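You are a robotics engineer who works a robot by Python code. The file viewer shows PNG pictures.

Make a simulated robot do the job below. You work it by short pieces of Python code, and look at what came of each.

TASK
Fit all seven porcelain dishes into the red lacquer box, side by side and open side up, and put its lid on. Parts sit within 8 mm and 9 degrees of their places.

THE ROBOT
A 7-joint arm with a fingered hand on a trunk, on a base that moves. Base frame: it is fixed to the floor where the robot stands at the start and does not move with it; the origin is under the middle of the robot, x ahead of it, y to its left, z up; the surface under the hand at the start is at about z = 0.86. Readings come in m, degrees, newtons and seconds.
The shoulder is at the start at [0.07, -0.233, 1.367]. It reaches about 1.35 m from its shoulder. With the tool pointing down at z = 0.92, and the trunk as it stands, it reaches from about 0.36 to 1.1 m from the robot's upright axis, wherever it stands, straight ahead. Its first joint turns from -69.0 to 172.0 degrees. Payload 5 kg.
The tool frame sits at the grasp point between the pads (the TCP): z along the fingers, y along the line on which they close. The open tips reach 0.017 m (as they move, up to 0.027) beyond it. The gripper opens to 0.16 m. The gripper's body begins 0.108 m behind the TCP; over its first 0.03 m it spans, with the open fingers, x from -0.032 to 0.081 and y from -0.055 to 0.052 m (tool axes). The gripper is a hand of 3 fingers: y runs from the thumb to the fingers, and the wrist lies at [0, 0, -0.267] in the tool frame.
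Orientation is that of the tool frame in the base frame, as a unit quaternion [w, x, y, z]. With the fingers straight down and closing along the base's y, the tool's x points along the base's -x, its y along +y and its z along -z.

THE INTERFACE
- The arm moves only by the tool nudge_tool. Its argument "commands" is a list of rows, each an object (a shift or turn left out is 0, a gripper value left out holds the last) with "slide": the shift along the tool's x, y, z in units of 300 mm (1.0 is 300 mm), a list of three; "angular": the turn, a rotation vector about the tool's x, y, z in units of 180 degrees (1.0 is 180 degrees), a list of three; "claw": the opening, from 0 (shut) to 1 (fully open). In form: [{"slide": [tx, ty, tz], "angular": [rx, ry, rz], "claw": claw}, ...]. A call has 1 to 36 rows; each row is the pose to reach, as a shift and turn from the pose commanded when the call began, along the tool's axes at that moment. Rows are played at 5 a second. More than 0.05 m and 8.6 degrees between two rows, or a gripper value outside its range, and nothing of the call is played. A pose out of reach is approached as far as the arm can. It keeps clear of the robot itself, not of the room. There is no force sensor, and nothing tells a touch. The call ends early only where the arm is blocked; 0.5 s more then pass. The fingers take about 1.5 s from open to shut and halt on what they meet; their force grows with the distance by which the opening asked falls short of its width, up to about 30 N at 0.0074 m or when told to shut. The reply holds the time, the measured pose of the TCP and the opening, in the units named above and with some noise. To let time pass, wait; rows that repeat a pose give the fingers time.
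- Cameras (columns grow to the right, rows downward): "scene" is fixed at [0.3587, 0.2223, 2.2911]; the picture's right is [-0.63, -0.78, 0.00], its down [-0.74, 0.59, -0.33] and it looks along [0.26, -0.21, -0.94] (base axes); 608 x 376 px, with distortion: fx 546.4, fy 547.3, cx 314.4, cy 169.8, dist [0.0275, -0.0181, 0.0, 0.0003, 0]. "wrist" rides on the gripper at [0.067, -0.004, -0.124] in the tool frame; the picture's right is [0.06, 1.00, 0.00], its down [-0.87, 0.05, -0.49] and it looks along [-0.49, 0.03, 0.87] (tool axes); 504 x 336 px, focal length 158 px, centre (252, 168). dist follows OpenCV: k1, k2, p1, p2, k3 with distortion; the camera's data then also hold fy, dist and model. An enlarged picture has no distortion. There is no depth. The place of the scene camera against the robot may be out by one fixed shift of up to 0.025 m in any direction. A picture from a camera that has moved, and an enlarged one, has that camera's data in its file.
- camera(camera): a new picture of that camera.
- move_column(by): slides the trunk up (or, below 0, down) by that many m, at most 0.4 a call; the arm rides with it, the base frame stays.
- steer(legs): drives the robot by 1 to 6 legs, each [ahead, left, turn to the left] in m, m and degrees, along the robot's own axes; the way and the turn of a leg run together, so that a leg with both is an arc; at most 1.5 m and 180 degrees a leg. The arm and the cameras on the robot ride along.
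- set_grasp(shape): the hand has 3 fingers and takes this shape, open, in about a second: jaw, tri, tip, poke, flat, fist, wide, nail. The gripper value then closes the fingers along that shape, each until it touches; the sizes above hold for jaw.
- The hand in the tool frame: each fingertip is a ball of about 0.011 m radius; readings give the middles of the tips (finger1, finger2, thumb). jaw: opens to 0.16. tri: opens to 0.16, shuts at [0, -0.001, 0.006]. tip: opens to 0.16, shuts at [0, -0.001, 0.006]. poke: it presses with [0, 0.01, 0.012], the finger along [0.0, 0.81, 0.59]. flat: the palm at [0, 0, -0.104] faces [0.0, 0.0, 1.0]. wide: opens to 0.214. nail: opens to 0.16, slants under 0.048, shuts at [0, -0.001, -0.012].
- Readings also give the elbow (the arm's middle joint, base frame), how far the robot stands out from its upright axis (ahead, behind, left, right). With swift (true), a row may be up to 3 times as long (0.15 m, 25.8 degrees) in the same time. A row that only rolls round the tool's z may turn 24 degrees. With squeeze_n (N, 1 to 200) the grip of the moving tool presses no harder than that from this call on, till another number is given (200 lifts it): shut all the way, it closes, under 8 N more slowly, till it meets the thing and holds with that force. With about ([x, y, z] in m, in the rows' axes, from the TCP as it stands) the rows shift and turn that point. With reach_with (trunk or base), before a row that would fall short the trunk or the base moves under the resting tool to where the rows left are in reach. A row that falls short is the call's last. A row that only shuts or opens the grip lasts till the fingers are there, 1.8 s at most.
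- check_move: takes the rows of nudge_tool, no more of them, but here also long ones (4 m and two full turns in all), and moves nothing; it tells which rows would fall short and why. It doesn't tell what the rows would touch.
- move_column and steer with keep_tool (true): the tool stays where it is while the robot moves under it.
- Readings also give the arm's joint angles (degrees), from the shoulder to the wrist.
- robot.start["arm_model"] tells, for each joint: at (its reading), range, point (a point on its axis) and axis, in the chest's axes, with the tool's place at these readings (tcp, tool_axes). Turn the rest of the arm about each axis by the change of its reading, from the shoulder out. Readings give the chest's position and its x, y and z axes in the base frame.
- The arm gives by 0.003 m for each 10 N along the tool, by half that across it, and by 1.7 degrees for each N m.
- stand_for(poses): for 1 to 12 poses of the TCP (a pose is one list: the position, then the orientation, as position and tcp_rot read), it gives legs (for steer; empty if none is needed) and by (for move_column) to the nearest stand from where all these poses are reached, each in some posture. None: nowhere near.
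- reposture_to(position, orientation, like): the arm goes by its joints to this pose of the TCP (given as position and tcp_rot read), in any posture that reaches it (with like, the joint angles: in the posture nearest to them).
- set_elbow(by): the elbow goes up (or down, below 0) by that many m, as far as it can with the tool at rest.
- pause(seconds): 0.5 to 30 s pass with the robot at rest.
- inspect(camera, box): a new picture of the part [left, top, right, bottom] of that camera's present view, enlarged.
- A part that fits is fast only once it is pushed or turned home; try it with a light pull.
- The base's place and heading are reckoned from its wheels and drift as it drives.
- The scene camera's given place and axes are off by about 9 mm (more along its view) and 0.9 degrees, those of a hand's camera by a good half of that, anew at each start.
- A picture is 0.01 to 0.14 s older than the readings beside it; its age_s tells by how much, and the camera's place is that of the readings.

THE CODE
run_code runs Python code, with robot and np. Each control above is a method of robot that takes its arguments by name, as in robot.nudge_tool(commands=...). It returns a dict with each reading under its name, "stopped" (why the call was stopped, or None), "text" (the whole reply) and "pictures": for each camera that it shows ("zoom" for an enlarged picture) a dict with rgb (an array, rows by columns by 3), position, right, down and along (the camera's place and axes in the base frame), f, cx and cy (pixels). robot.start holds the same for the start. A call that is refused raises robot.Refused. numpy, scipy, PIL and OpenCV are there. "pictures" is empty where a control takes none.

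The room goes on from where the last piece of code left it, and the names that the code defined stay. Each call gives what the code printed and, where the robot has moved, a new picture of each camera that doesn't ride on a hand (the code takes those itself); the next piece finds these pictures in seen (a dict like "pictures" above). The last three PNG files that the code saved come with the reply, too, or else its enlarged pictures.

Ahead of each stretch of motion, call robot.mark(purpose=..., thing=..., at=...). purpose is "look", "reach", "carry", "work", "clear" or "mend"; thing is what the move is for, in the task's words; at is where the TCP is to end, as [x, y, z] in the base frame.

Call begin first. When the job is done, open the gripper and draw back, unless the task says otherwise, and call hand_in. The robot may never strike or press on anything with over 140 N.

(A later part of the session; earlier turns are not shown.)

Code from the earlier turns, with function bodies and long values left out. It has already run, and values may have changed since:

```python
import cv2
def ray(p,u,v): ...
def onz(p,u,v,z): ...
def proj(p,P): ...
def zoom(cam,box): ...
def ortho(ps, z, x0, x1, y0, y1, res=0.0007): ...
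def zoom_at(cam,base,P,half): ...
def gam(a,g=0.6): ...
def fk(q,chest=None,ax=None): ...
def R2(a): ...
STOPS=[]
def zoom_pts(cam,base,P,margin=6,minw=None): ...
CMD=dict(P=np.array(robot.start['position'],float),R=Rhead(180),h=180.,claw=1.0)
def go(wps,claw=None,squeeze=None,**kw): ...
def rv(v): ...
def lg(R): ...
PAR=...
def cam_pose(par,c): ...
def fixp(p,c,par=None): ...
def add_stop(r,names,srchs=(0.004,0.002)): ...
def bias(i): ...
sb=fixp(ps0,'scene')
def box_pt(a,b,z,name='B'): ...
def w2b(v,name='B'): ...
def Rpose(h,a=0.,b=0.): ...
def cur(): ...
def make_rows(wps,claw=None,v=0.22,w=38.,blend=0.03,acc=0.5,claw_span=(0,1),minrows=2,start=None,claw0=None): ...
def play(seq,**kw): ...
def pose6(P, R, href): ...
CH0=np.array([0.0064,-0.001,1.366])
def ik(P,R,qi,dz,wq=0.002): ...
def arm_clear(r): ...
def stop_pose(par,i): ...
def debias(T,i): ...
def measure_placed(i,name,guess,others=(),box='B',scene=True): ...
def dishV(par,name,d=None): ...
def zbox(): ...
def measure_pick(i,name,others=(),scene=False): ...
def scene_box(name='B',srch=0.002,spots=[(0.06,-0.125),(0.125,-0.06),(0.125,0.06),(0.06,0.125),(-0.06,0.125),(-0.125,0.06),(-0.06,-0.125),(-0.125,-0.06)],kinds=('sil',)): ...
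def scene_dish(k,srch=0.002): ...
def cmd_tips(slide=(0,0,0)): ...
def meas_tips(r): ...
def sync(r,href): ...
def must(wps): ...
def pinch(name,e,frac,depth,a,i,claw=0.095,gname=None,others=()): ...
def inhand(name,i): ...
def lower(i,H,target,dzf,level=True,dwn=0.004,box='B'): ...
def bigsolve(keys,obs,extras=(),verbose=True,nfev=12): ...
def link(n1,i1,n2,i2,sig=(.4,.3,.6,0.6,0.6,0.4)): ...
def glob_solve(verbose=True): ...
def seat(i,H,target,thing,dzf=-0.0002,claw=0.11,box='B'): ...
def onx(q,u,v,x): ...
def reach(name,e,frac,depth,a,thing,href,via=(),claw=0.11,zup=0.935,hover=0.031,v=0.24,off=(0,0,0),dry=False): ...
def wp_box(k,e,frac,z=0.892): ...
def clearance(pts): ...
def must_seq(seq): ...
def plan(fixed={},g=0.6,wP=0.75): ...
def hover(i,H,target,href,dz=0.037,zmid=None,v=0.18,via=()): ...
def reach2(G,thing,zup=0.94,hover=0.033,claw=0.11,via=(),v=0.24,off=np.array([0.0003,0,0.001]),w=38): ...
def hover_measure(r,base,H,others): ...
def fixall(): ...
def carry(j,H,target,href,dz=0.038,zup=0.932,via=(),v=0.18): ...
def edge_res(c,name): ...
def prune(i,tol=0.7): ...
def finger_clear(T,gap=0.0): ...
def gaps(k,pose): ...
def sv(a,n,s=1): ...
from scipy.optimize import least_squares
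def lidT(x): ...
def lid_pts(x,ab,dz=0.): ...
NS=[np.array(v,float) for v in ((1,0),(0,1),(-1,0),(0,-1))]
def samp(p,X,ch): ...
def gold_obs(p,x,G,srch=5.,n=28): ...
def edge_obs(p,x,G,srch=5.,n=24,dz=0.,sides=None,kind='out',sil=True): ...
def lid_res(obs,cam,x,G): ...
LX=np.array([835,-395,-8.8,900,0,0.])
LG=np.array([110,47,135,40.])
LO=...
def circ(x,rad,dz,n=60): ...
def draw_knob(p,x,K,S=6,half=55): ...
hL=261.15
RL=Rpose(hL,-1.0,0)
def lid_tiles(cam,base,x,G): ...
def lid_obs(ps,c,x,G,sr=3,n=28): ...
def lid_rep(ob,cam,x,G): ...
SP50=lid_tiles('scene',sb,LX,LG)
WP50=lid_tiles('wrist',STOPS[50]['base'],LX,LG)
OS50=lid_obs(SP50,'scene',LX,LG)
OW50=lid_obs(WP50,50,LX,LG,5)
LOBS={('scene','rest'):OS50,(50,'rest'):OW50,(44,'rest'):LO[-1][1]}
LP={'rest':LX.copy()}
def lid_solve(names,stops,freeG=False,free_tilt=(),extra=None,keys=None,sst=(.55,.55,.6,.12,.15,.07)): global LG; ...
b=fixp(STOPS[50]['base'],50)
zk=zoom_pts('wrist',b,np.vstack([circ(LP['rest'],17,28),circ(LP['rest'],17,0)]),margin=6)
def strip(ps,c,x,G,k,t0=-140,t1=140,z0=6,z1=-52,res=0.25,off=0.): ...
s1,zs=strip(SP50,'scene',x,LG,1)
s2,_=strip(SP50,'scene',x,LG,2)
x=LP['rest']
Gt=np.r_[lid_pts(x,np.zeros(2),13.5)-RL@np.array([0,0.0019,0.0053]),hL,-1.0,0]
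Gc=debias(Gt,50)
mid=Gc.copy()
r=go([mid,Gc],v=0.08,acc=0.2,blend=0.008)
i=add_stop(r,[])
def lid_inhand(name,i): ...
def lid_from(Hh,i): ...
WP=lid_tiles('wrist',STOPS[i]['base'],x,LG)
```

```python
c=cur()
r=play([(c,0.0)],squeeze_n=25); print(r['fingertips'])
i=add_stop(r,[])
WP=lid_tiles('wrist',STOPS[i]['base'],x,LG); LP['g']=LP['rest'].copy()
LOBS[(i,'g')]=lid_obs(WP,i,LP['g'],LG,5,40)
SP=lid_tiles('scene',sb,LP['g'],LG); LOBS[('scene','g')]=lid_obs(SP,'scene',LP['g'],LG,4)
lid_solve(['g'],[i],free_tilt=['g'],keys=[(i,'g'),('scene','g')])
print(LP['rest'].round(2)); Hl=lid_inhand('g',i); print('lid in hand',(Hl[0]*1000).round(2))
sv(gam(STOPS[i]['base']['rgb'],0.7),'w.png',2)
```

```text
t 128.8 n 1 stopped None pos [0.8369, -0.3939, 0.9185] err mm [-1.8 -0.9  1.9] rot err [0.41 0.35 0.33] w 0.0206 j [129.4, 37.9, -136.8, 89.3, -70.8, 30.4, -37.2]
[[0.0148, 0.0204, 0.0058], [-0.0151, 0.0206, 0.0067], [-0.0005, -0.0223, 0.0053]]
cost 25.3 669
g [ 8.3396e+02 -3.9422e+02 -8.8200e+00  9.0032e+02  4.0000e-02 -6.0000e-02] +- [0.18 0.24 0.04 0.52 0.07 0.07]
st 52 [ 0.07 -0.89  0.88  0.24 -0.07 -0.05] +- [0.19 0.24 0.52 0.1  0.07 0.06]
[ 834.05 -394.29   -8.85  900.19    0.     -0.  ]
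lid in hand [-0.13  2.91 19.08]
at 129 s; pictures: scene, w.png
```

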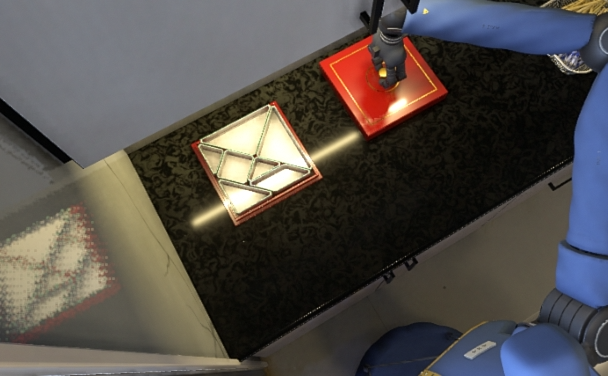

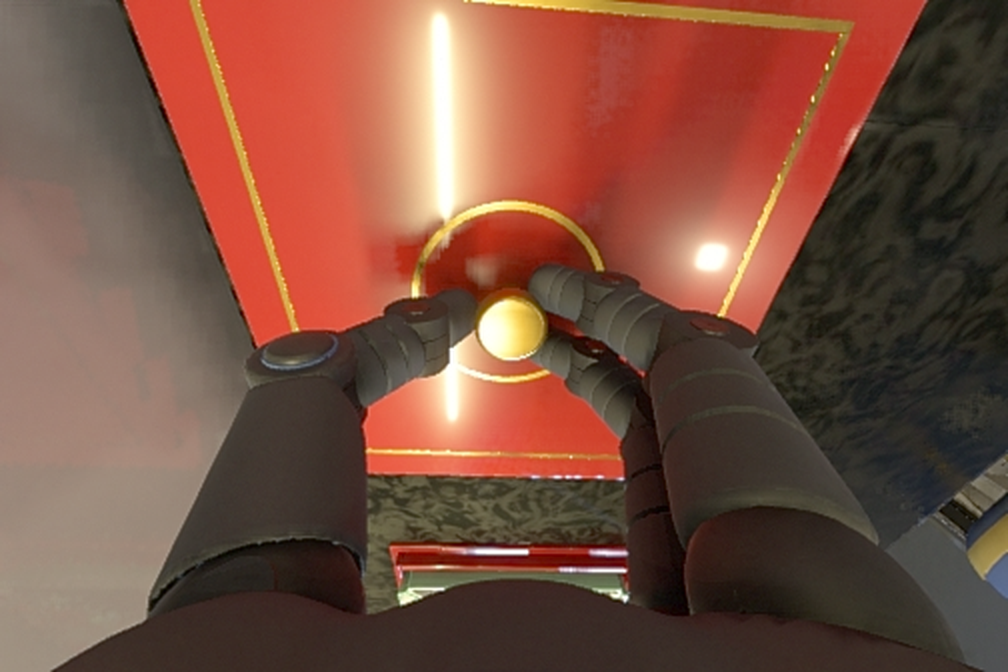

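```python
Bx=PAR['B']
robot.mark(purpose='carry',thing='lid',at=[float(Bx[0]/1000+0.003),float(Bx[1]/1000),0.927])
c=cur(); u=c.copy(); u[2]+=0.058; must([u])
r=go([u],v=0.09,acc=0.15); print(r['fingertips'],r['elbow'],arm_clear(r))
def lid_measure(r,name,Hh,scene=True,sr=6):
    i=add_stop(r,[]); LP[name]=lid_from(Hh,i)
    WP=lid_tiles('wrist',STOPS[i]['base'],LP[name],LG); STOPS[i]['WP']=WP
    SP=lid_tiles('scene',sb,LP[name],LG) if scene else []; STOPS[i]['SP']=SP
    for s_ in (sr,3):
        LOBS[(i,name)]=lid_obs(WP,i,LP[name],LG,s_,40); LOBS[('scene',name)]=lid_obs(SP,'scene',LP[name],LG,s_)
        lid_solve([name],[i],free_tilt=[name],keys=[(i,name),('scene',name)])
    lid_rep(LOBS[(i,name)],cam_pose(PAR,i),LP[name],LG); lid_rep(LOBS[('scene',name)],cam_pose(PAR,'scene'),LP[name],LG)
    Hn=lid_inhand(name,i); print('in hand',(Hn[0]*1000).round(2),'turn in hand',lg(Hn[1]@Hh[1].T).round(2))
    print('in box',w2b(LP[name][:3]).round(2),'top z',LP[name][3].round(2),'tilt',LP[name][4:].round(2))
    sv(gam(STOPS[i]['base']['rgb'],0.7),'w.png',2)
    return i,Hn
i,H1=lid_measure(r,'h1',Hl)
```

```text
t 130.5 n 7 stopped None pos [0.8369, -0.3935, 0.9751] err mm [-1.8 -0.5  0.5] rot err [0.15 0.13 0.32] w 0.0199 j [132.8, 36.3, -137.0, 87.1, -74.3, 34.4, -39.8]
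[[0.015, 0.0168, 0.0061], [-0.0153, 0.0183, 0.0062], [0.0005, -0.0211, 0.0033]] [0.4319, -0.545, 1.4031] 0.04
cost 23.7 631
h1 [ 8.3428e+02 -3.9345e+02 -8.8200e+00  9.5806e+02 -9.0000e-02  7.4000e-01] +- [0.18 0.23 0.04 0.48 0.07 0.06]
st 53 [ 0.36 -0.58  0.78  0.1   0.13 -0.03] +- [0.19 0.23 0.48 0.08 0.07 0.05]
cost 25.5 669
h1 [ 8.3427e+02 -3.9346e+02 -8.8100e+00  9.5807e+02 -9.0000e-02  7.3000e-01] +- [0.18 0.23 0.04 0.48 0.07 0.06]
st 53 [ 0.35 -0.6   0.79  0.1   0.12 -0.04] +- [0.19 0.23 0.48 0.08 0.07 0.05]
{'in0': (17, 0.02, 0.04), 'in1': (32, 0.07, 0.06), 'in2': (14, 0.03, 0.05), 'out0': (17, -0.14, 0.03), 'out1': (28, -0.3, 0.06), 'out2': (18, -0.13, 0.07), 'ring0': (21, 0.09, 0.06)}
{'in0': (55, -0.02, 0.07), 'in1': (96, -0.02, 0.08), 'in2': (60, 0.03, 0.2), 'in3': (69, -0.05, 0.08), 'out0': (44, 0.11, 0.03), 'out3': (69, 0.1, 0.08), 'ring0': (121, 0.0, 0.2)}
in hand [-0.18  2.77 17.87] turn in hand [-0.37  0.29 -0.02]
in box [ 2.933e+01 -4.294e+02  1.000e-02] top z 958.07 tilt [-0.09  0.73]
at 131 s; pictures: scene, w.png
```

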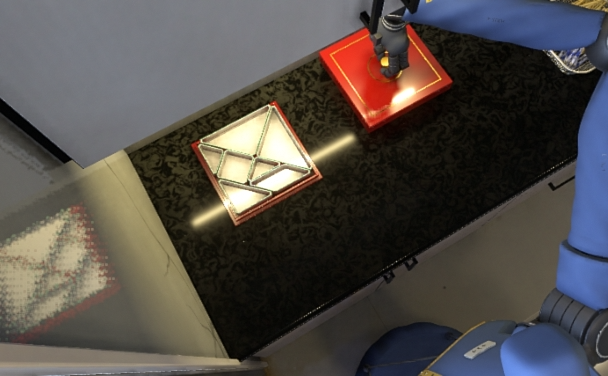

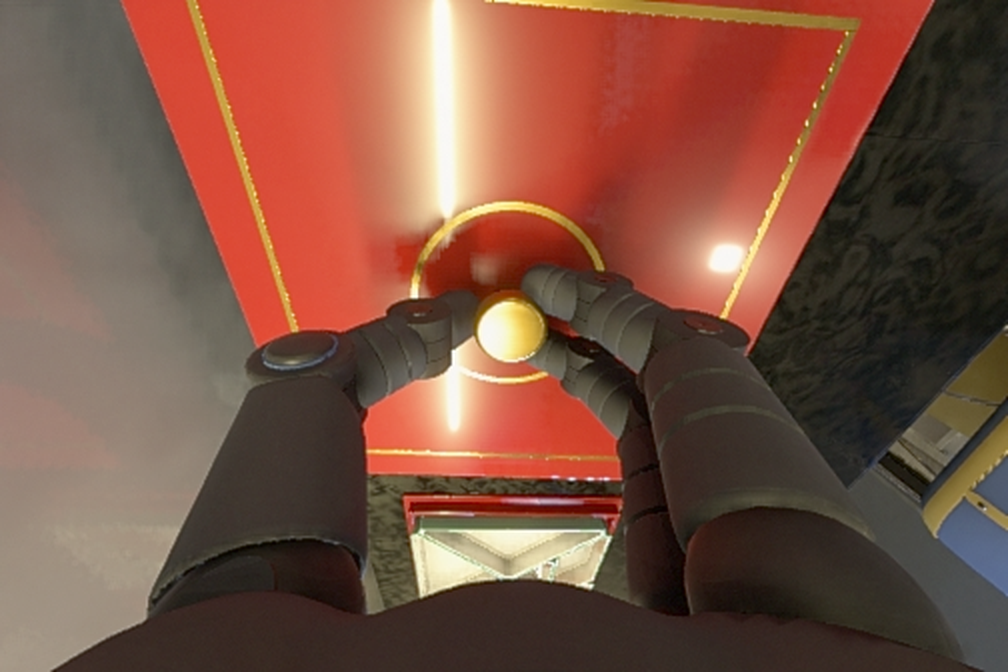

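```python
def lid_tool(Hh,ztop,dxy=(0,0),dth=0.):
    B=PAR['B']; Rl=rv([0,0,B[2]+dth]); Rt=Rl@Hh[1].T
    o=np.r_[(B[:2]+R2(B[2])@np.array(dxy,float))/1000,ztop]
    return pose6(o-Rt@Hh[0],Rt,CMD['h'])
T=debias(lid_tool(H1,0.951),i); wq=T.copy(); wq[2]=cur()[2]; wq[:2]+=(cur()[:2]-T[:2])*0.03
seq=make_rows([wq,T],v=0.17,acc=0.25,blend=0.015); must_seq(seq)
print(np.array([q for q,_ in seq]).round(3))
r=play(seq); print(r['fingertips'],r['elbow'],arm_clear(r))
i,H2=lid_measure(r,'h2',H1)
```

```text
[[ 8.39000e-01 -3.88000e-01  9.75000e-01  2.61312e+02 -1.12400e+00
  -2.22000e-01]
 [ 8.40000e-01 -3.75000e-01  9.75000e-01  2.61312e+02 -1.10100e+00
  -2.29000e-01]
 [ 8.42000e-01 -3.53000e-01  9.75000e-01  2.61311e+02 -1.06300e+00
  -2.40000e-01]
 [ 8.45000e-01 -3.22000e-01  9.75000e-01  2.61311e+02 -1.01100e+00
  -2.54000e-01]
 [ 8.47000e-01 -2.90000e-01  9.75000e-01  2.61310e+02 -9.56000e-01
  -2.69000e-01]
 [ 8.50000e-01 -2.58000e-01  9.75000e-01  2.61309e+02 -9.01000e-01
  -2.85000e-01]
 [ 8.53000e-01 -2.26000e-01  9.75000e-01  2.61309e+02 -8.47000e-01
  -3.00000e-01]
 [ 8.56000e-01 -1.94000e-01  9.75000e-01  2.61308e+02 -7.92000e-01
  -3.15000e-01]
 [ 8.58000e-01 -1.62000e-01  9.75000e-01  2.61308e+02 -7.37000e-01
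  -3.31000e-01]
 [ 8.61000e-01 -1.30000e-01  9.75000e-01  2.61307e+02 -6.83000e-01
  -3.46000e-01]
 [ 8.64000e-01 -9.80000e-02  9.75000e-01  2.61307e+02 -6.28000e-01
  -3.61000e-01]
 [ 8.67000e-01 -6.60000e-02  9.75000e-01  2.61306e+02 -5.73000e-01
  -3.77000e-01]
 [ 8.69000e-01 -3.40000e-02  9.75000e-01  2.61305e+02 -5.18000e-01
  -3.92000e-01]
 [ 8.72000e-01 -3.00000e-03  9.75000e-01  2.61305e+02 -4.66000e-01
  -4.07000e-01]
 [ 8.74000e-01  1.90000e-02  9.74000e-01  2.61304e+02 -4.31000e-01
  -4.17000e-01]
 [ 8.75000e-01  3.20000e-02  9.70000e-01  2.61304e+02 -4.22000e-01
  -4.19000e-01]
 [ 8.75000e-01  3.60000e-02  9.68000e-01  2.61304e+02 -4.22000e-01
  -4.19000e-01]]
t 134.2 n 17 stopped None pos [0.8758, 0.0362, 0.9663] err mm [ 0.5  0.4 -1.2] rot err [0.16 0.19 0.23] w 0.0196 j [122.6, 6.7, -121.3, 76.0, -71.9, 37.7, -14.6]
[[0.015, 0.0168, 0.0061], [-0.0153, 0.0183, 0.0062], [0.0005, -0.0211, 0.0033]] [0.5542, -0.2682, 1.3953] 0.053
cost 102.8 548
h2 [ 8.7183e+02  3.5740e+01 -8.8000e+00  9.5168e+02  1.0000e-02  1.2000e-01] +- [0.19 0.07 0.04 0.48 0.12 0.07]
st 54 [-1.28 -1.11  3.2  -0.04 -0.01 -0.02] +- [0.2  0.11 0.48 0.08 0.11 0.05]
cost 68.7 591
h2 [ 8.7181e+02  3.5750e+01 -8.8000e+00  9.5174e+02  0.0000e+00  1.4000e-01] +- [0.19 0.07 0.04 0.48 0.12 0.07]
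st 54 [-1.32 -1.1   3.25 -0.05  0.   -0.01] +- [0.2  0.12 0.48 0.09 0.11 0.05]
{'in0': (17, 0.03, 0.03), 'in1': (21, 0.1, 0.1), 'in2': (13, 0.01, 0.04), 'out0': (17, -0.12, 0.02), 'out1': (28, -0.27, 0.08), 'out2': (17, -0.17, 0.03), 'ring0': (21, 0.12, 0.11)}
{'in0': (31, -0.01, 0.08), 'in1': (75, -0.11, 0.04), 'in2': (83, 0.01, 0.09), 'in3': (45, -0.1, 0.09), 'out0': (27, 0.27, 0.38), 'out1': (56, 0.97, 0.32), 'out3': (32, 0.83, 0.16), 'ring0': (100, 0.01, 0.19)}
in hand [-0.15  2.64 17.83] turn in hand [0.01 0.07 0.05]
in box [0.61 0.49 0.02] top z 951.74 tilt [0.   0.14]
at 134 s; pictures: scene, w.png
```

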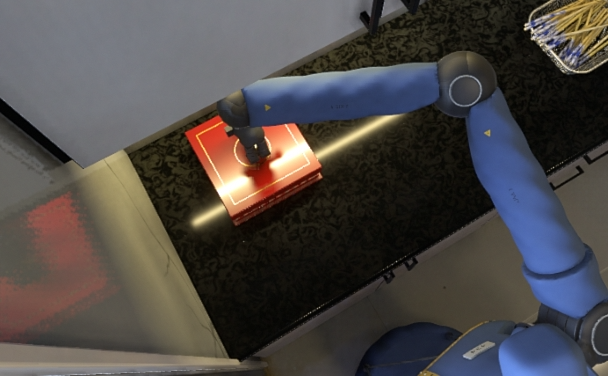

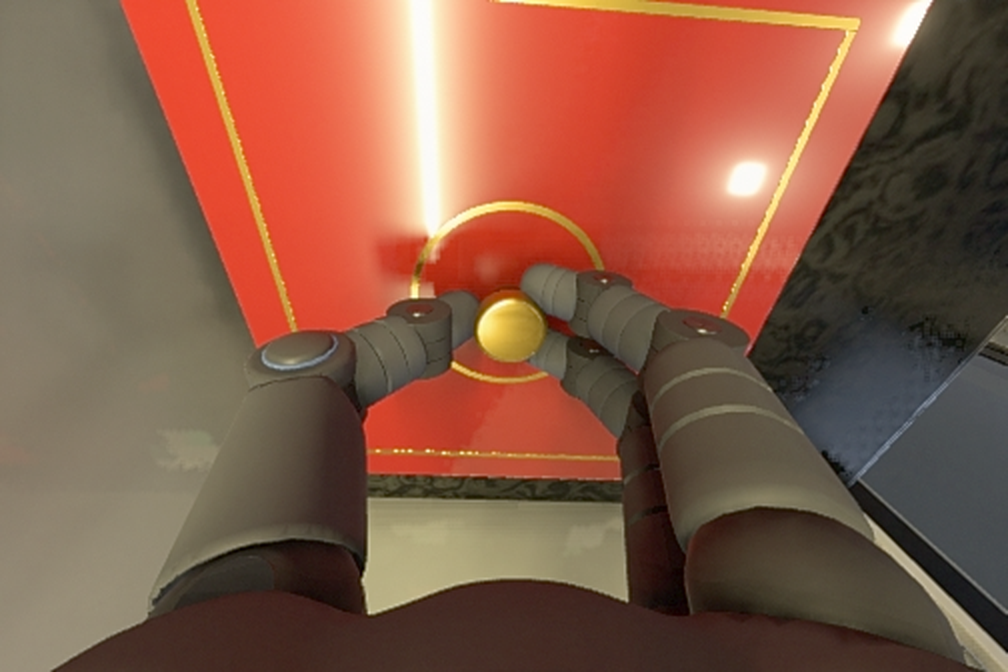

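```python
print(PAR['dz'],PAR['bgeo'])
wb=STOPS[54]['base']
WC=[zoom('wrist',[u,v,u+96,v+64]) for u,v in ((408,40),(408,90),(380,120),(408,140),(372,170),(190,220),(240,220))]
zc=PAR['bgeo'][5]/1000
SCt=[zoom_at('scene',sb,np.array([a,b,zc]),51) for a,b in ((0.62,-0.1),(0.62,0.0),(0.62,0.1),(0.62,0.2),(0.52,-0.1),(0.52,0.05),(0.52,0.2),(0.85,0.27),(0.95,0.27),(0.76,0.27))]
res=0.0006
ow=ortho([fixp(p,54) for p in WC],zc,0.45,1.02,-0.2,0.36,res); osn=ortho([fixp(p,'scene') for p in SCt],zc,0.45,1.02,-0.2,0.36,res)
sv(np.hstack([gam(ow,0.5),gam(osn,0.5)]),'o.png',0.8)
```

```text
[6.00028856] [241.89957468   6.30219742 270.71545367 880.52316613 866.15146443
 859.93499166]
at 134 s; pictures: o.png
```

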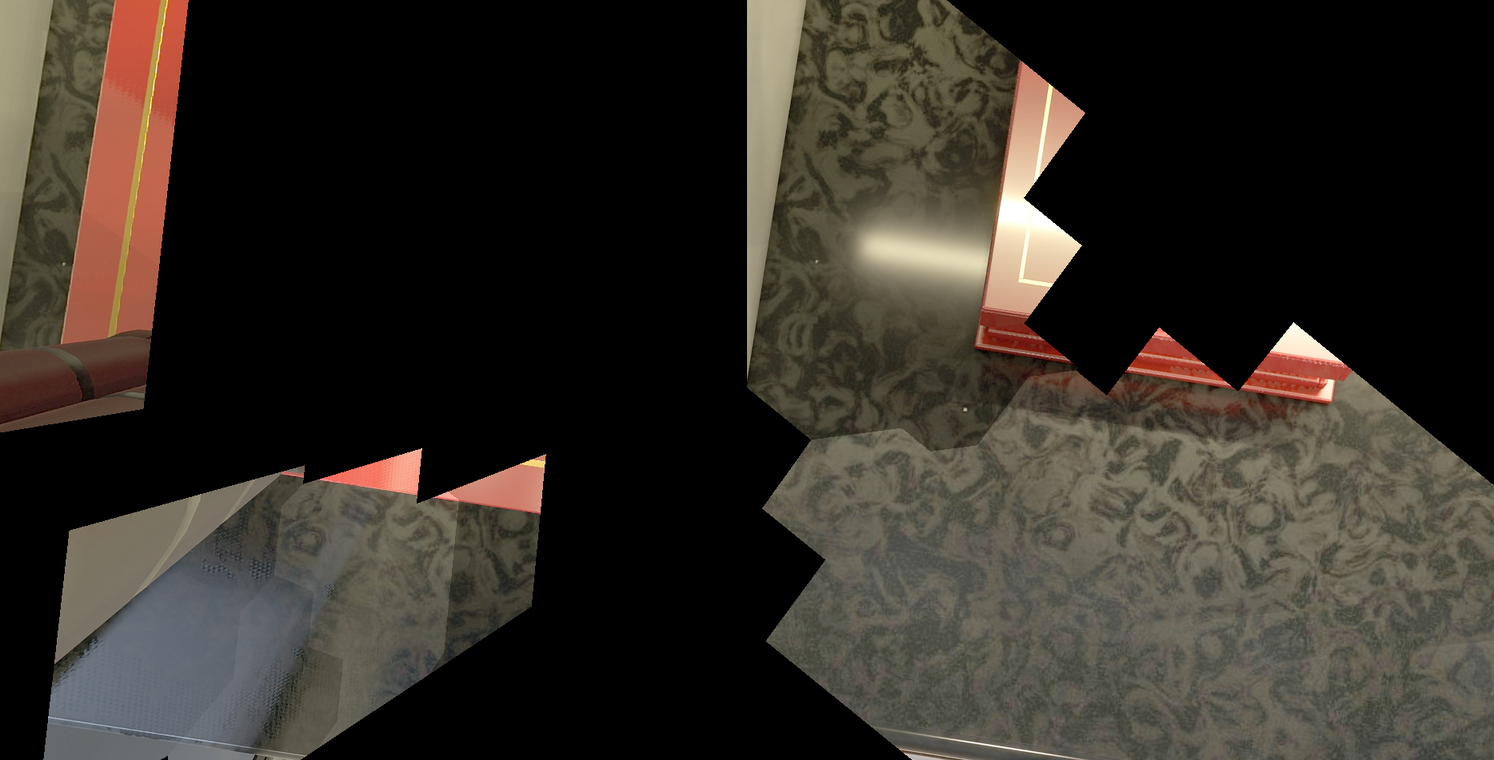

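```python
def patch(p,c,half,res=0.0004):
    s=np.arange(-half,half+1e-9,res); X,Y=np.meshgrid(c[0]+s,c[1]+s,indexing='ij'); P=np.stack([X,Y,np.full_like(X,zc)],-1)
    uv,Z=proj(p,P); h,w=p['rgb'].shape[:2]
    if Z.min()<0.02 or uv.min()<1 or uv[...,0].max()>w-2 or uv[...,1].max()>h-2: return None
    im=cv2.remap(p['rgb'].astype(np.float32),uv[...,0].astype(np.float32),uv[...,1].astype(np.float32),cv2.INTER_CUBIC)
    if ((im[...,0]-im[...,1])>22).mean()>0.01: return None
    g=np.sqrt(np.maximum(im.mean(-1),0)); return cv2.GaussianBlur(g,(0,0),1.5)-cv2.GaussianBlur(g,(0,0),12)
def tex_match(WC,i,SCt,half=0.013,sr=0.006,res=0.0004,thr=0.7):
    out=[]; SQ=[fixp(p,'scene') for p in SCt]
    for p in WC:
        q=fixp(p,i); h,w=p['rgb'].shape[:2]
        for u in np.linspace(60,w-60,9):
            for v in np.linspace(40,h-40,9):
                d=ray(q,u,v)
                if d[2]>-0.2: continue
                c=onz(q,u,v,zc); a=patch(q,c,half)
                if a is None: continue
                best=None
                for s_ in SQ:
                    b=patch(s_,c,half+sr)
                    if b is None: continue
                    m=cv2.matchTemplate(b,a,cv2.TM_CCOEFF_NORMED); j,k=np.unravel_index(m.argmax(),m.shape)
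                    if min(j,k)<1 or j>m.shape[0]-2 or k>m.shape[1]-2: continue
                    fj=j+0.5*(m[j-1,k]-m[j+1,k])/(m[j-1,k]-2*m[j,k]+m[j+1,k]); fk_=k+0.5*(m[j,k-1]-m[j,k+1])/(m[j,k-1]-2*m[j,k]+m[j,k+1])
                    if best is None or m[j,k]>best[0]: best=(m[j,k],c+np.array([fj-(m.shape[0]-1)/2,fk_-(m.shape[1]-1)/2,0])*res)
                if best and best[0]>thr: out.append((np.array([d@q['right'],d@q['down'],d@q['along']]),best[1],best[0]))
    return out
def tex_res(par,i,M):
    o,R=cam_pose(par,i); D=np.array([m[0] for m in M])@R.T; P=o+D*((zc-o[2])/D[:,2])[:,None]
    return (P-np.array([m[1] for m in M]))[:,:2]*1000
PAR['st54']=np.zeros(6)
TM54=tex_match(WC,54,SCt); e=tex_res(PAR,54,TM54); W=np.array([m[1] for m in TM54])
print(len(TM54))
for m in (W[:,1]>0.25,(W[:,1]<0.25)&(W[:,0]>0.6),(W[:,0]<=0.6)):
    if m.any(): print(m.sum(),W[m].mean(0).round(3),np.median(e[m],0).round(2),e[m].std(0).round(2))
for k in [(54,'h2'),('scene','h2')]: LOBS[k]=[o_ for o_ in LOBS[k] if o_[0]!='out']
lid_solve(['h2'],[54],free_tilt=['h2'],keys=[(54,'h2'),('scene','h2')]); print(w2b(LP['h2'][:3]).round(2))
lid_solve(['h2'],[54],free_tilt=['h2'],keys=[(54,'h2'),('scene','h2')],extra=lambda par,lp,G:tex_res(par,54,TM54).ravel()/0.4/np.sqrt(len(TM54)/12),sst=(1,1,1.5,.15,.15,.1)); print(w2b(LP['h2'][:3]).round(2))
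e=tex_res(PAR,54,TM54)
for m in (W[:,1]>0.25,(W[:,1]<0.25)&(W[:,0]>0.6),(W[:,0]<=0.6)):
    if m.any(): print(m.sum(),W[m].mean(0).round(3),np.median(e[m],0).round(2),e[m].std(0).round(2))
print('box now'); ob=scene_box(spots=[(-0.125,0.06),(-0.125,-0.06),(-0.125,0.12),(-0.125,-0.12)])
sv(gam(zoom_at('scene',sb,box_pt(-0.1,0,0.885),80)['rgb'],0.8),'box.png',1.8)
```

```text
190
32 [0.884 0.327 0.86 ] [0.12 0.71] [0.66 0.31]
52 [0.618 0.069 0.86 ] [1.75 0.77] [0.22 0.25]
107 [0.565 0.089 0.86 ] [2.06 0.64] [0.25 0.29]
cost 25.1 414
h2 [ 8.7230e+02  3.5530e+01 -8.8100e+00  9.5034e+02  1.0000e-02  4.0000e-02] +- [0.17 0.07 0.03 0.44 0.11 0.07]
st 54 [-0.82 -1.26  1.79  0.03  0.01 -0.  ] +- [0.18 0.1  0.44 0.08 0.11 0.05]
[1.13 0.35 0.01]
cost 27.0 794
h2 [ 8.7243e+02  3.5500e+01 -8.8500e+00  9.5004e+02 -1.3000e-01  4.0000e-02] +- [0.07 0.04 0.03 0.18 0.04 0.04]
st 54 [-0.68 -1.25  1.48  0.06  0.15  0.07] +- [0.11 0.08 0.19 0.04 0.04 0.02]
[ 1.26  0.33 -0.03]
32 [0.884 0.327 0.86 ] [-0.05  0.25] [0.55 0.32]
52 [0.618 0.069 0.86 ] [-0.07 -0.02] [0.09 0.08]
107 [0.565 0.089 0.86 ] [-0.   -0.06] [0.13 0.12]
box now
scene box [('pt', 2, 'sil', 60, -0.2), ('pb', 3, 'sil', 196, 0.15)]
at 134 s; pictures: box.png
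```

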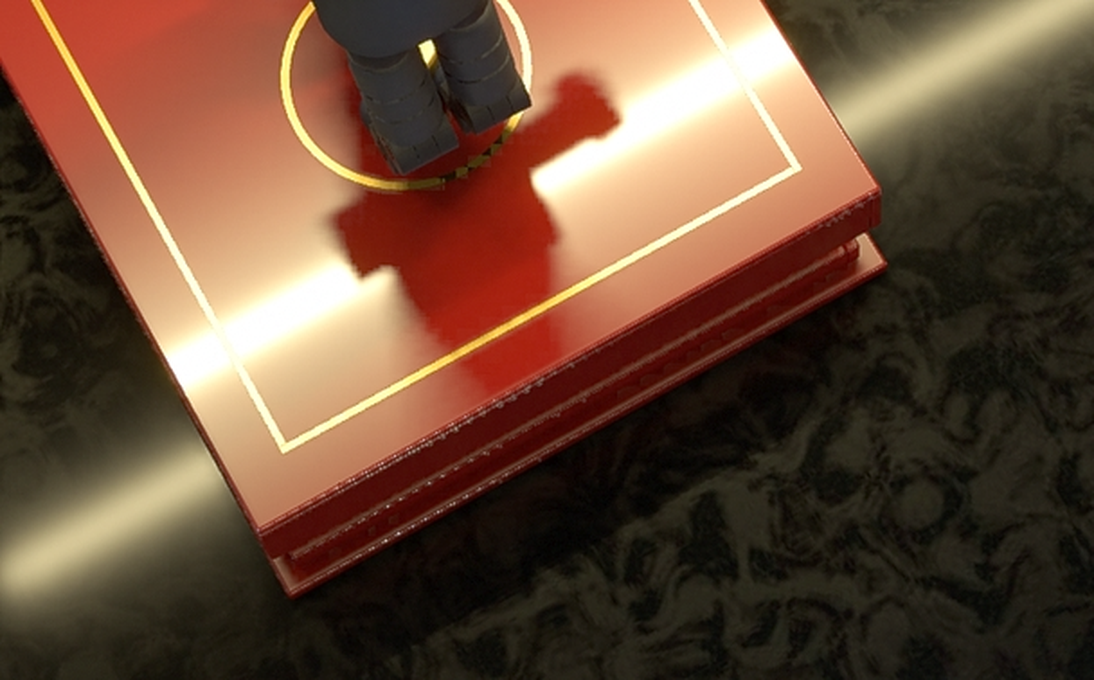

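```python
H2=lid_inhand('h2',54)
T=debias(lid_tool(H2,0.926),54); c=cur(); print((T-c).round(4))
mid=T.copy(); mid[2]=c[2]-0.006; must([mid,T])
r=go([mid,T],v=0.05,w=15,acc=0.1,blend=0.006)
def lid_measure2(r,name,Hh):
    i=add_stop(r,[]); LP[name]=lid_from(Hh,i)
    WP=lid_tiles('wrist',STOPS[i]['base'],LP[name],LG); STOPS[i]['WP']=WP
    WC=[zoom('wrist',[u,v,u+96,v+64]) for u,v in ((408,40),(408,90),(380,120),(408,140),(372,170),(190,220),(240,220))]
    SP=lid_tiles('scene',sb,LP[name],LG); STOPS[i]['SP']=SP
    M=tex_match(WC,i,SCt); print('tex',len(M))
    for s_ in (5,3):
        LOBS[(i,name)]=[o_ for o_ in lid_obs(WP,i,LP[name],LG,s_,40) if o_[0]!='out']; LOBS[('scene',name)]=[o_ for o_ in lid_obs(SP,'scene',LP[name],LG,s_) if o_[0]!='out']
        lid_solve([name],[i],free_tilt=[name],keys=[(i,name),('scene',name)],extra=(lambda par,lp,G:tex_res(par,i,M).ravel()/0.4/np.sqrt(max(1,len(M)/12))) if len(M)>5 else None,sst=(1,1,1.5,.15,.15,.1))
    lid_rep(LOBS[(i,name)],cam_pose(PAR,i),LP[name],LG); lid_rep(LOBS[('scene',name)],cam_pose(PAR,'scene'),LP[name],LG)
    Hn=lid_inhand(name,i); print('in hand',(Hn[0]*1000).round(2),'turn in hand',lg(Hn[1]@Hh[1].T).round(2),'bias',bias(i))
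    print('in box',w2b(LP[name][:3]).round(2),'top z',LP[name][3].round(2),'tilt',LP[name][4:].round(2))
    scene_box(spots=[(-0.125,0.06),(-0.125,-0.06),(-0.125,0.12),(-0.125,-0.12)])
    sv(gam(zoom_at('scene',sb,box_pt(-0.1,0,0.885),80)['rgb'],0.7),'box.png',1.8)
    return i,Hn
i,H3=lid_measure2(r,'h3',H2)
```

```text
[-0.0013 -0.0002 -0.024   0.0264  0.0174 -0.1321]
t 135.4 n 5 stopped None pos [0.8737, 0.0348, 0.9439] err mm [-0.3 -0.9  0.4] rot err [0.06 0.25 0.26] w 0.0196 j [121.1, 7.2, -120.9, 77.3, -70.9, 35.8, -13.4]
tex 211
cost 25.9 802
h3 [ 8.7025e+02  3.5880e+01 -8.8000e+00  9.2693e+02 -5.0000e-02  1.0000e-02] +- [0.06 0.04 0.03 0.17 0.04 0.04]
st 55 [-0.75  0.5   0.76  0.16  0.13  0.03] +- [0.1  0.08 0.17 0.04 0.04 0.02]
cost 26.9 843
h3 [ 8.7024e+02  3.5880e+01 -8.8000e+00  9.2692e+02 -5.0000e-02  1.0000e-02] +- [0.06 0.04 0.03 0.17 0.04 0.04]
st 55 [-0.76  0.49  0.75  0.16  0.13  0.03] +- [0.1  0.08 0.17 0.04 0.04 0.02]
{'in0': (17, -0.01, 0.03), 'in1': (22, -0.03, 0.1), 'in2': (13, -0.0, 0.05), 'ring0': (20, 0.07, 0.11)}
{'in0': (33, 0.04, 0.05), 'in1': (78, 0.04, 0.06), 'in2': (84, -0.01, 0.07), 'in3': (47, 0.13, 0.11), 'ring0': (99, 0.07, 0.15)}
in hand [-0.1   2.7  17.74] turn in hand [ 0.    0.01 -0.01] bias (array([-0.00108991, -0.00036936,  0.00115384]), np.float64(-0.2800391874889101))
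in box [-0.96  0.37  0.02] top z 926.92 tilt [-0.05  0.01]
scene box [('pt', 2, 'sil', 60, -0.2), ('pb', 3, 'sil', 146, 0.1)]
at 135 s; pictures: scene, box.png
```

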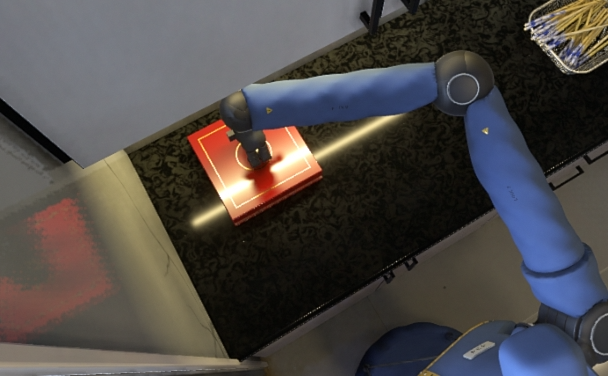

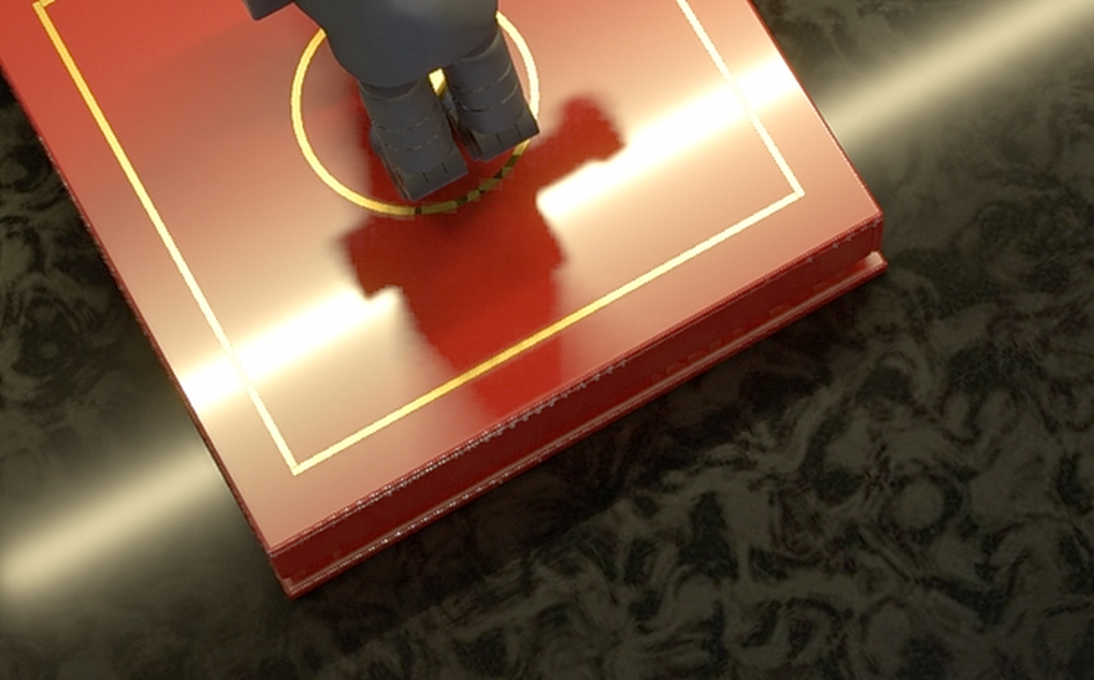

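```python
T=debias(lid_tool(H3,0.917),55); c=cur(); T[3:]=c[3:]; print((T-c).round(4))
mid=T.copy(); mid[2]=c[2]-0.001
m2=T.copy(); m2[2]=c[2]-0.003; m3=T.copy(); m3[2]=c[2]-0.0065
must([mid,T])
r=play([(mid,None),(m2,None),(m3,None),(T,None)])
i,H4=lid_measure2(r,'h4',H3)
```

```text
[ 0.0009 -0.0005 -0.0099  0.      0.      0.    ]
t 136.7 n 4 stopped None pos [0.8739, 0.0352, 0.9331] err mm [-1.   0.1 -0.5] rot err [0.06 0.25 0.26] w 0.0196 j [120.4, 7.3, -120.9, 77.4, -70.5, 35.1, -13.1]
tex 221
cost 22.3 831
h4 [ 8.7093e+02  3.5780e+01 -8.8200e+00  9.1679e+02 -8.0000e-02  5.0000e-02] +- [0.06 0.04 0.03 0.16 0.04 0.04]
st 56 [-0.26  0.    1.42  0.13  0.16  0.05] +- [0.09 0.08 0.17 0.04 0.04 0.02]
cost 24.1 870
h4 [ 8.7093e+02  3.5780e+01 -8.8200e+00  9.1676e+02 -7.0000e-02  6.0000e-02] +- [0.06 0.04 0.03 0.17 0.04 0.04]
st 56 [-0.27  0.01  1.38  0.13  0.16  0.05] +- [0.1  0.08 0.17 0.04 0.04 0.02]
{'in0': (17, -0.01, 0.03), 'in1': (22, -0.03, 0.1), 'in2': (13, -0.01, 0.05), 'ring0': (20, 0.06, 0.09)}
{'in0': (33, 0.04, 0.08), 'in1': (79, 0.06, 0.04), 'in2': (85, 0.04, 0.09), 'in3': (47, 0.16, 0.12), 'ring0': (104, 0.04, 0.17)}
in hand [-0.1   2.69 17.73] turn in hand [-0.01  0.   -0.  ] bias (array([-1.28458978e-03,  7.62900361e-05,  9.06955950e-04]), np.float64(-0.30461146571019526))
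in box [-0.26  0.38 -0.  ] top z 916.76 tilt [-0.07  0.06]
scene box [('pt', 2, 'sil', 54, -0.2), ('pb', 3, 'sil', 196, 0.2)]
at 137 s; pictures: scene, box.png
```

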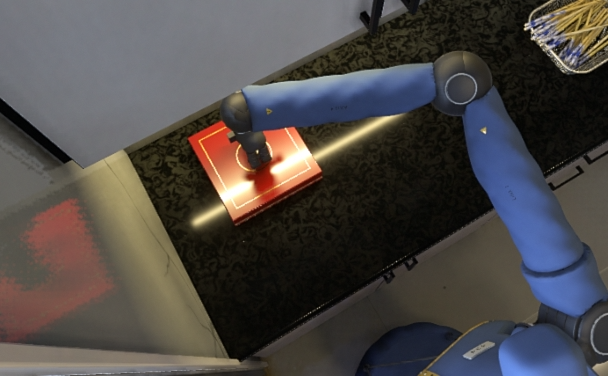

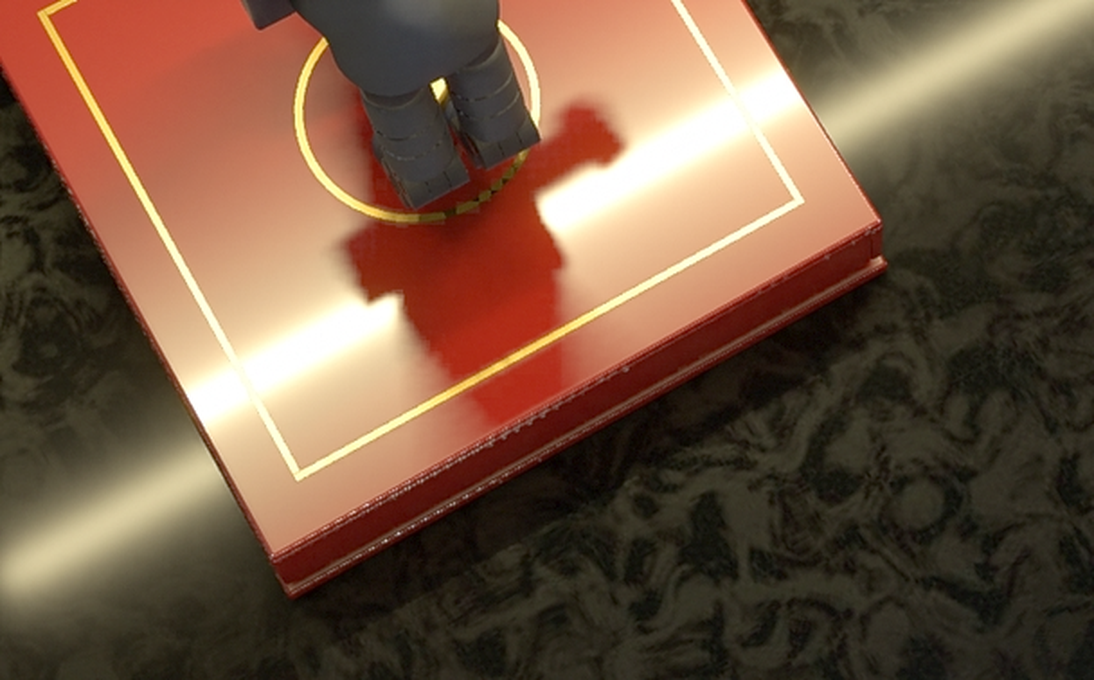

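```python
c=cur(); T=c.copy(); T[2]-=0.0133; T[:2]+=R2(PAR['B'][2])@np.array([0.0002,-0.0003])
robot.mark(purpose='work',thing='lid',at=[float(T[0]),float(T[1]),float(T[2])])
must([T])
r=go([T],v=0.018,acc=0.06); print(r['fingertips'])
i,H5=lid_measure2(r,'h5',H4)
```

```text
t 138.0 n 6 stopped None pos [0.8729, 0.0344, 0.9243] err mm [-2.2 -0.4  4. ] rot err [0.22 0.24 0.25] w 0.0196 j [119.7, 7.5, -120.9, 77.8, -70.1, 34.3, -12.8]
[[0.015, 0.0168, 0.0061], [-0.0153, 0.0183, 0.0062], [0.0005, -0.0211, 0.0033]]
tex 220
cost 22.3 830
h5 [ 8.7047e+02  3.5190e+01 -8.8300e+00  9.0762e+02 -9.0000e-02 -8.0000e-02] +- [0.06 0.04 0.03 0.16 0.04 0.04]
st 57 [0.35 0.19 0.97 0.08 0.14 0.05] +- [0.09 0.07 0.16 0.04 0.03 0.03]
cost 23.5 866
h5 [ 8.7047e+02  3.5190e+01 -8.8300e+00  9.0762e+02 -8.0000e-02 -8.0000e-02] +- [0.06 0.04 0.03 0.16 0.04 0.04]
st 57 [0.35 0.2  0.97 0.08 0.14 0.05] +- [0.1  0.08 0.16 0.04 0.04 0.03]
{'in0': (17, -0.02, 0.04), 'in1': (23, -0.0, 0.09), 'in2': (13, -0.02, 0.04), 'ring0': (20, 0.07, 0.1)}
{'in0': (33, 0.01, 0.08), 'in1': (78, 0.06, 0.06), 'in2': (86, 0.04, 0.09), 'in3': (49, 0.1, 0.09), 'ring0': (99, 0.04, 0.16)}
in hand [-0.1   2.8  17.66] turn in hand [0.02 0.02 0.  ] bias (array([-0.00181718, -0.00020738,  0.00499691]), np.float64(-0.3074713561012459))
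in box [-0.62 -0.27 -0.01] top z 907.62 tilt [-0.08 -0.08]
scene box [('pt', 2, 'sil', 53, -0.1), ('pb', 3, 'sil', 196, 0.1)]
at 138 s; pictures: scene, box.png
```

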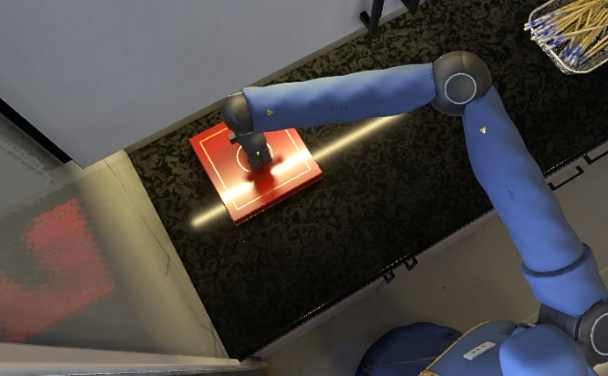

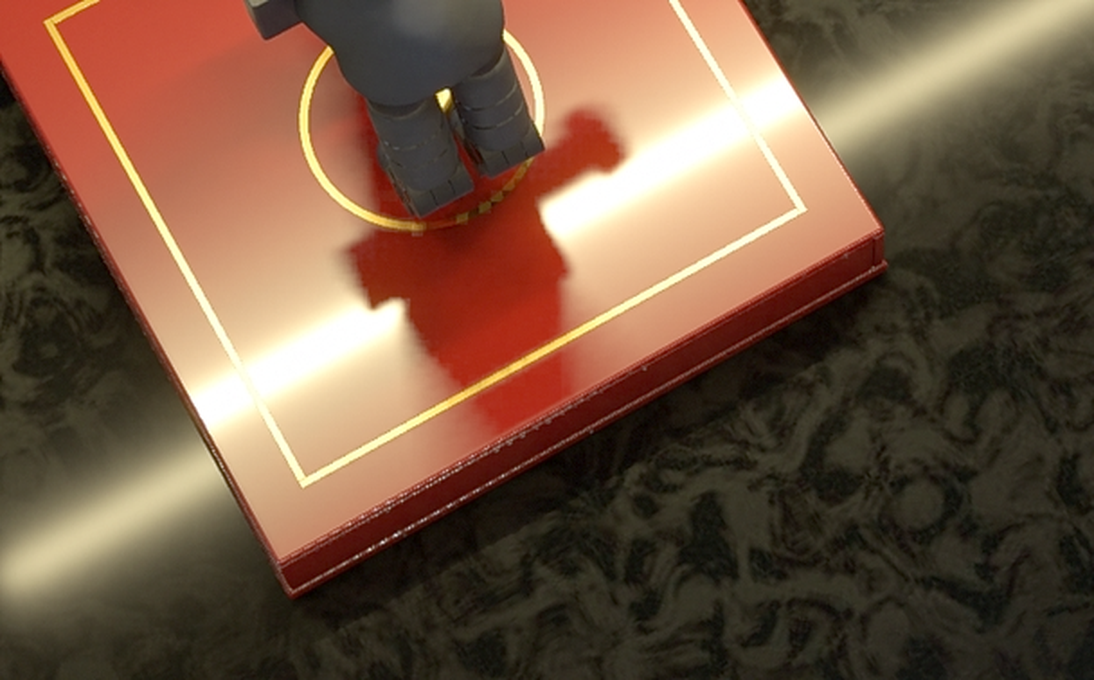

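```python
c=cur(); u=c.copy(); u[2]+=0.004
E=np.r_[0.69,-0.10,1.0,c[3],0,0]; up1=u.copy(); up1[2]=0.982
seq=make_rows([up1,E],claw=0.6,claw_span=(0.35,1.0),v=0.2,acc=0.35,blend=0.022,start=u,claw0=0.32)
qq=np.array(r['joint angles']); cl=[]
for q_,_ in seq:
    qq,e=ik(q_[:3],Rpose(*q_[3:]),qq,-0.26); cl.append(round(clearance(fk(qq,CH0+[0,0,-0.26])[2]),3))
print(min(cl),np.array([q_[:3] for q_,_ in seq]).round(3))
must_seq(seq)
robot.mark(purpose='clear',thing='lid',at=[float(v) for v in E[:3]])
u1=u.copy(); u1[2]+=0.001
r=play([(u,None),(u,0.32)])
print(r['fingertips'])
if r['gripper_width']>0.042:
    r=play(seq); print(r['elbow'],arm_clear(r))
```

```text
0.046 [[ 0.875  0.035  0.931]
 [ 0.875  0.035  0.951]
 [ 0.866  0.028  0.981]
 [ 0.834  0.005  0.986]
 [ 0.803 -0.018  0.989]
 [ 0.771 -0.041  0.992]
 [ 0.739 -0.064  0.995]
 [ 0.712 -0.084  0.998]
 [ 0.695 -0.096  0.999]
 [ 0.69  -0.1    1.   ]]
t 139.7 n 2 stopped None pos [0.8726, 0.0346, 0.924] err mm [-2.5 -0.2 -0.3] rot err [0.06 0.25 0.34] w 0.0482 j [119.8, 7.5, -120.9, 77.7, -70.2, 34.4, -12.8]
[[0.0149, 0.0317, 0.0055], [-0.0152, 0.0309, 0.0044], [-0.0001, -0.0308, 0.0029]]
t 142.2 n 10 stopped None pos [0.6886, -0.0985, 1.0013] err mm [-1.4  1.5  1.3] rot err [-0.01 -0.16 -0.23] w 0.0952 j [134.3, 27.0, -119.2, 111.3, -69.4, 33.2, -1.2]
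[0.45, -0.4578, 1.4535] 0.101
at 142 s; pictures: scene
```

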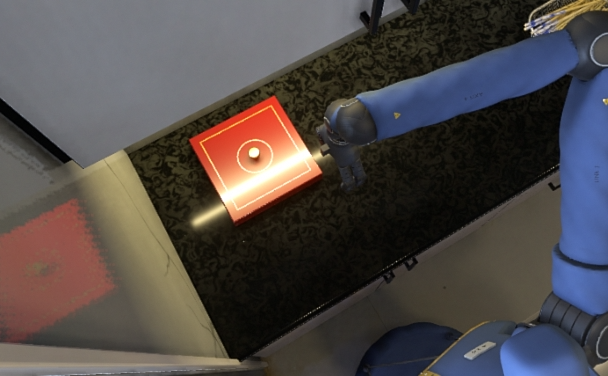

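```python
LP['end']=LP['h5'].copy(); SP=lid_tiles('scene',sb,LP['end'],LG)
ob=[o_ for o_ in lid_obs(SP,'scene',LP['end'],LG,3) if o_[0]!='out']; lid_rep(ob,cam_pose(PAR,'scene'),LP['end'],LG)
scene_box(spots=[(-0.125,0.06),(-0.125,-0.06),(-0.125,0.12),(-0.125,-0.12)])
zb=zoom_at('scene',sb,box_pt(0,0,0.885),110)
i=add_stop(r,[]); b=fixp(STOPS[i]['base'],i)
zw=zoom_pts('wrist',b,np.array([box_pt(a,c_,z) for a in (-0.135,0.135) for c_ in (-0.135,0.135) for z in (0.86,0.91)]),margin=5)
now=robot.camera(camera='scene')['pictures']['scene']
sv(gam(zb['rgb'],0.8),'end1.png',1.6); sv(gam(zw['rgb'],0.7),'end2.png',2)
sv(np.hstack([robot.start['pictures']['scene']['rgb'],now['rgb']]),'end3.png',1.3)
```

```text
{'in0': (93, -1.24, 0.12), 'in1': (79, 0.04, 0.05), 'in2': (85, 1.22, 0.11), 'in3': (83, 0.13, 0.12), 'ring0': (203, 0.08, 0.83)}
scene box [('pt', 2, 'sil', 58, -0.2), ('pb', 3, 'sil', 196, 0.1)]
at 142 s; pictures: end1.png, end2.png, end3.png
```

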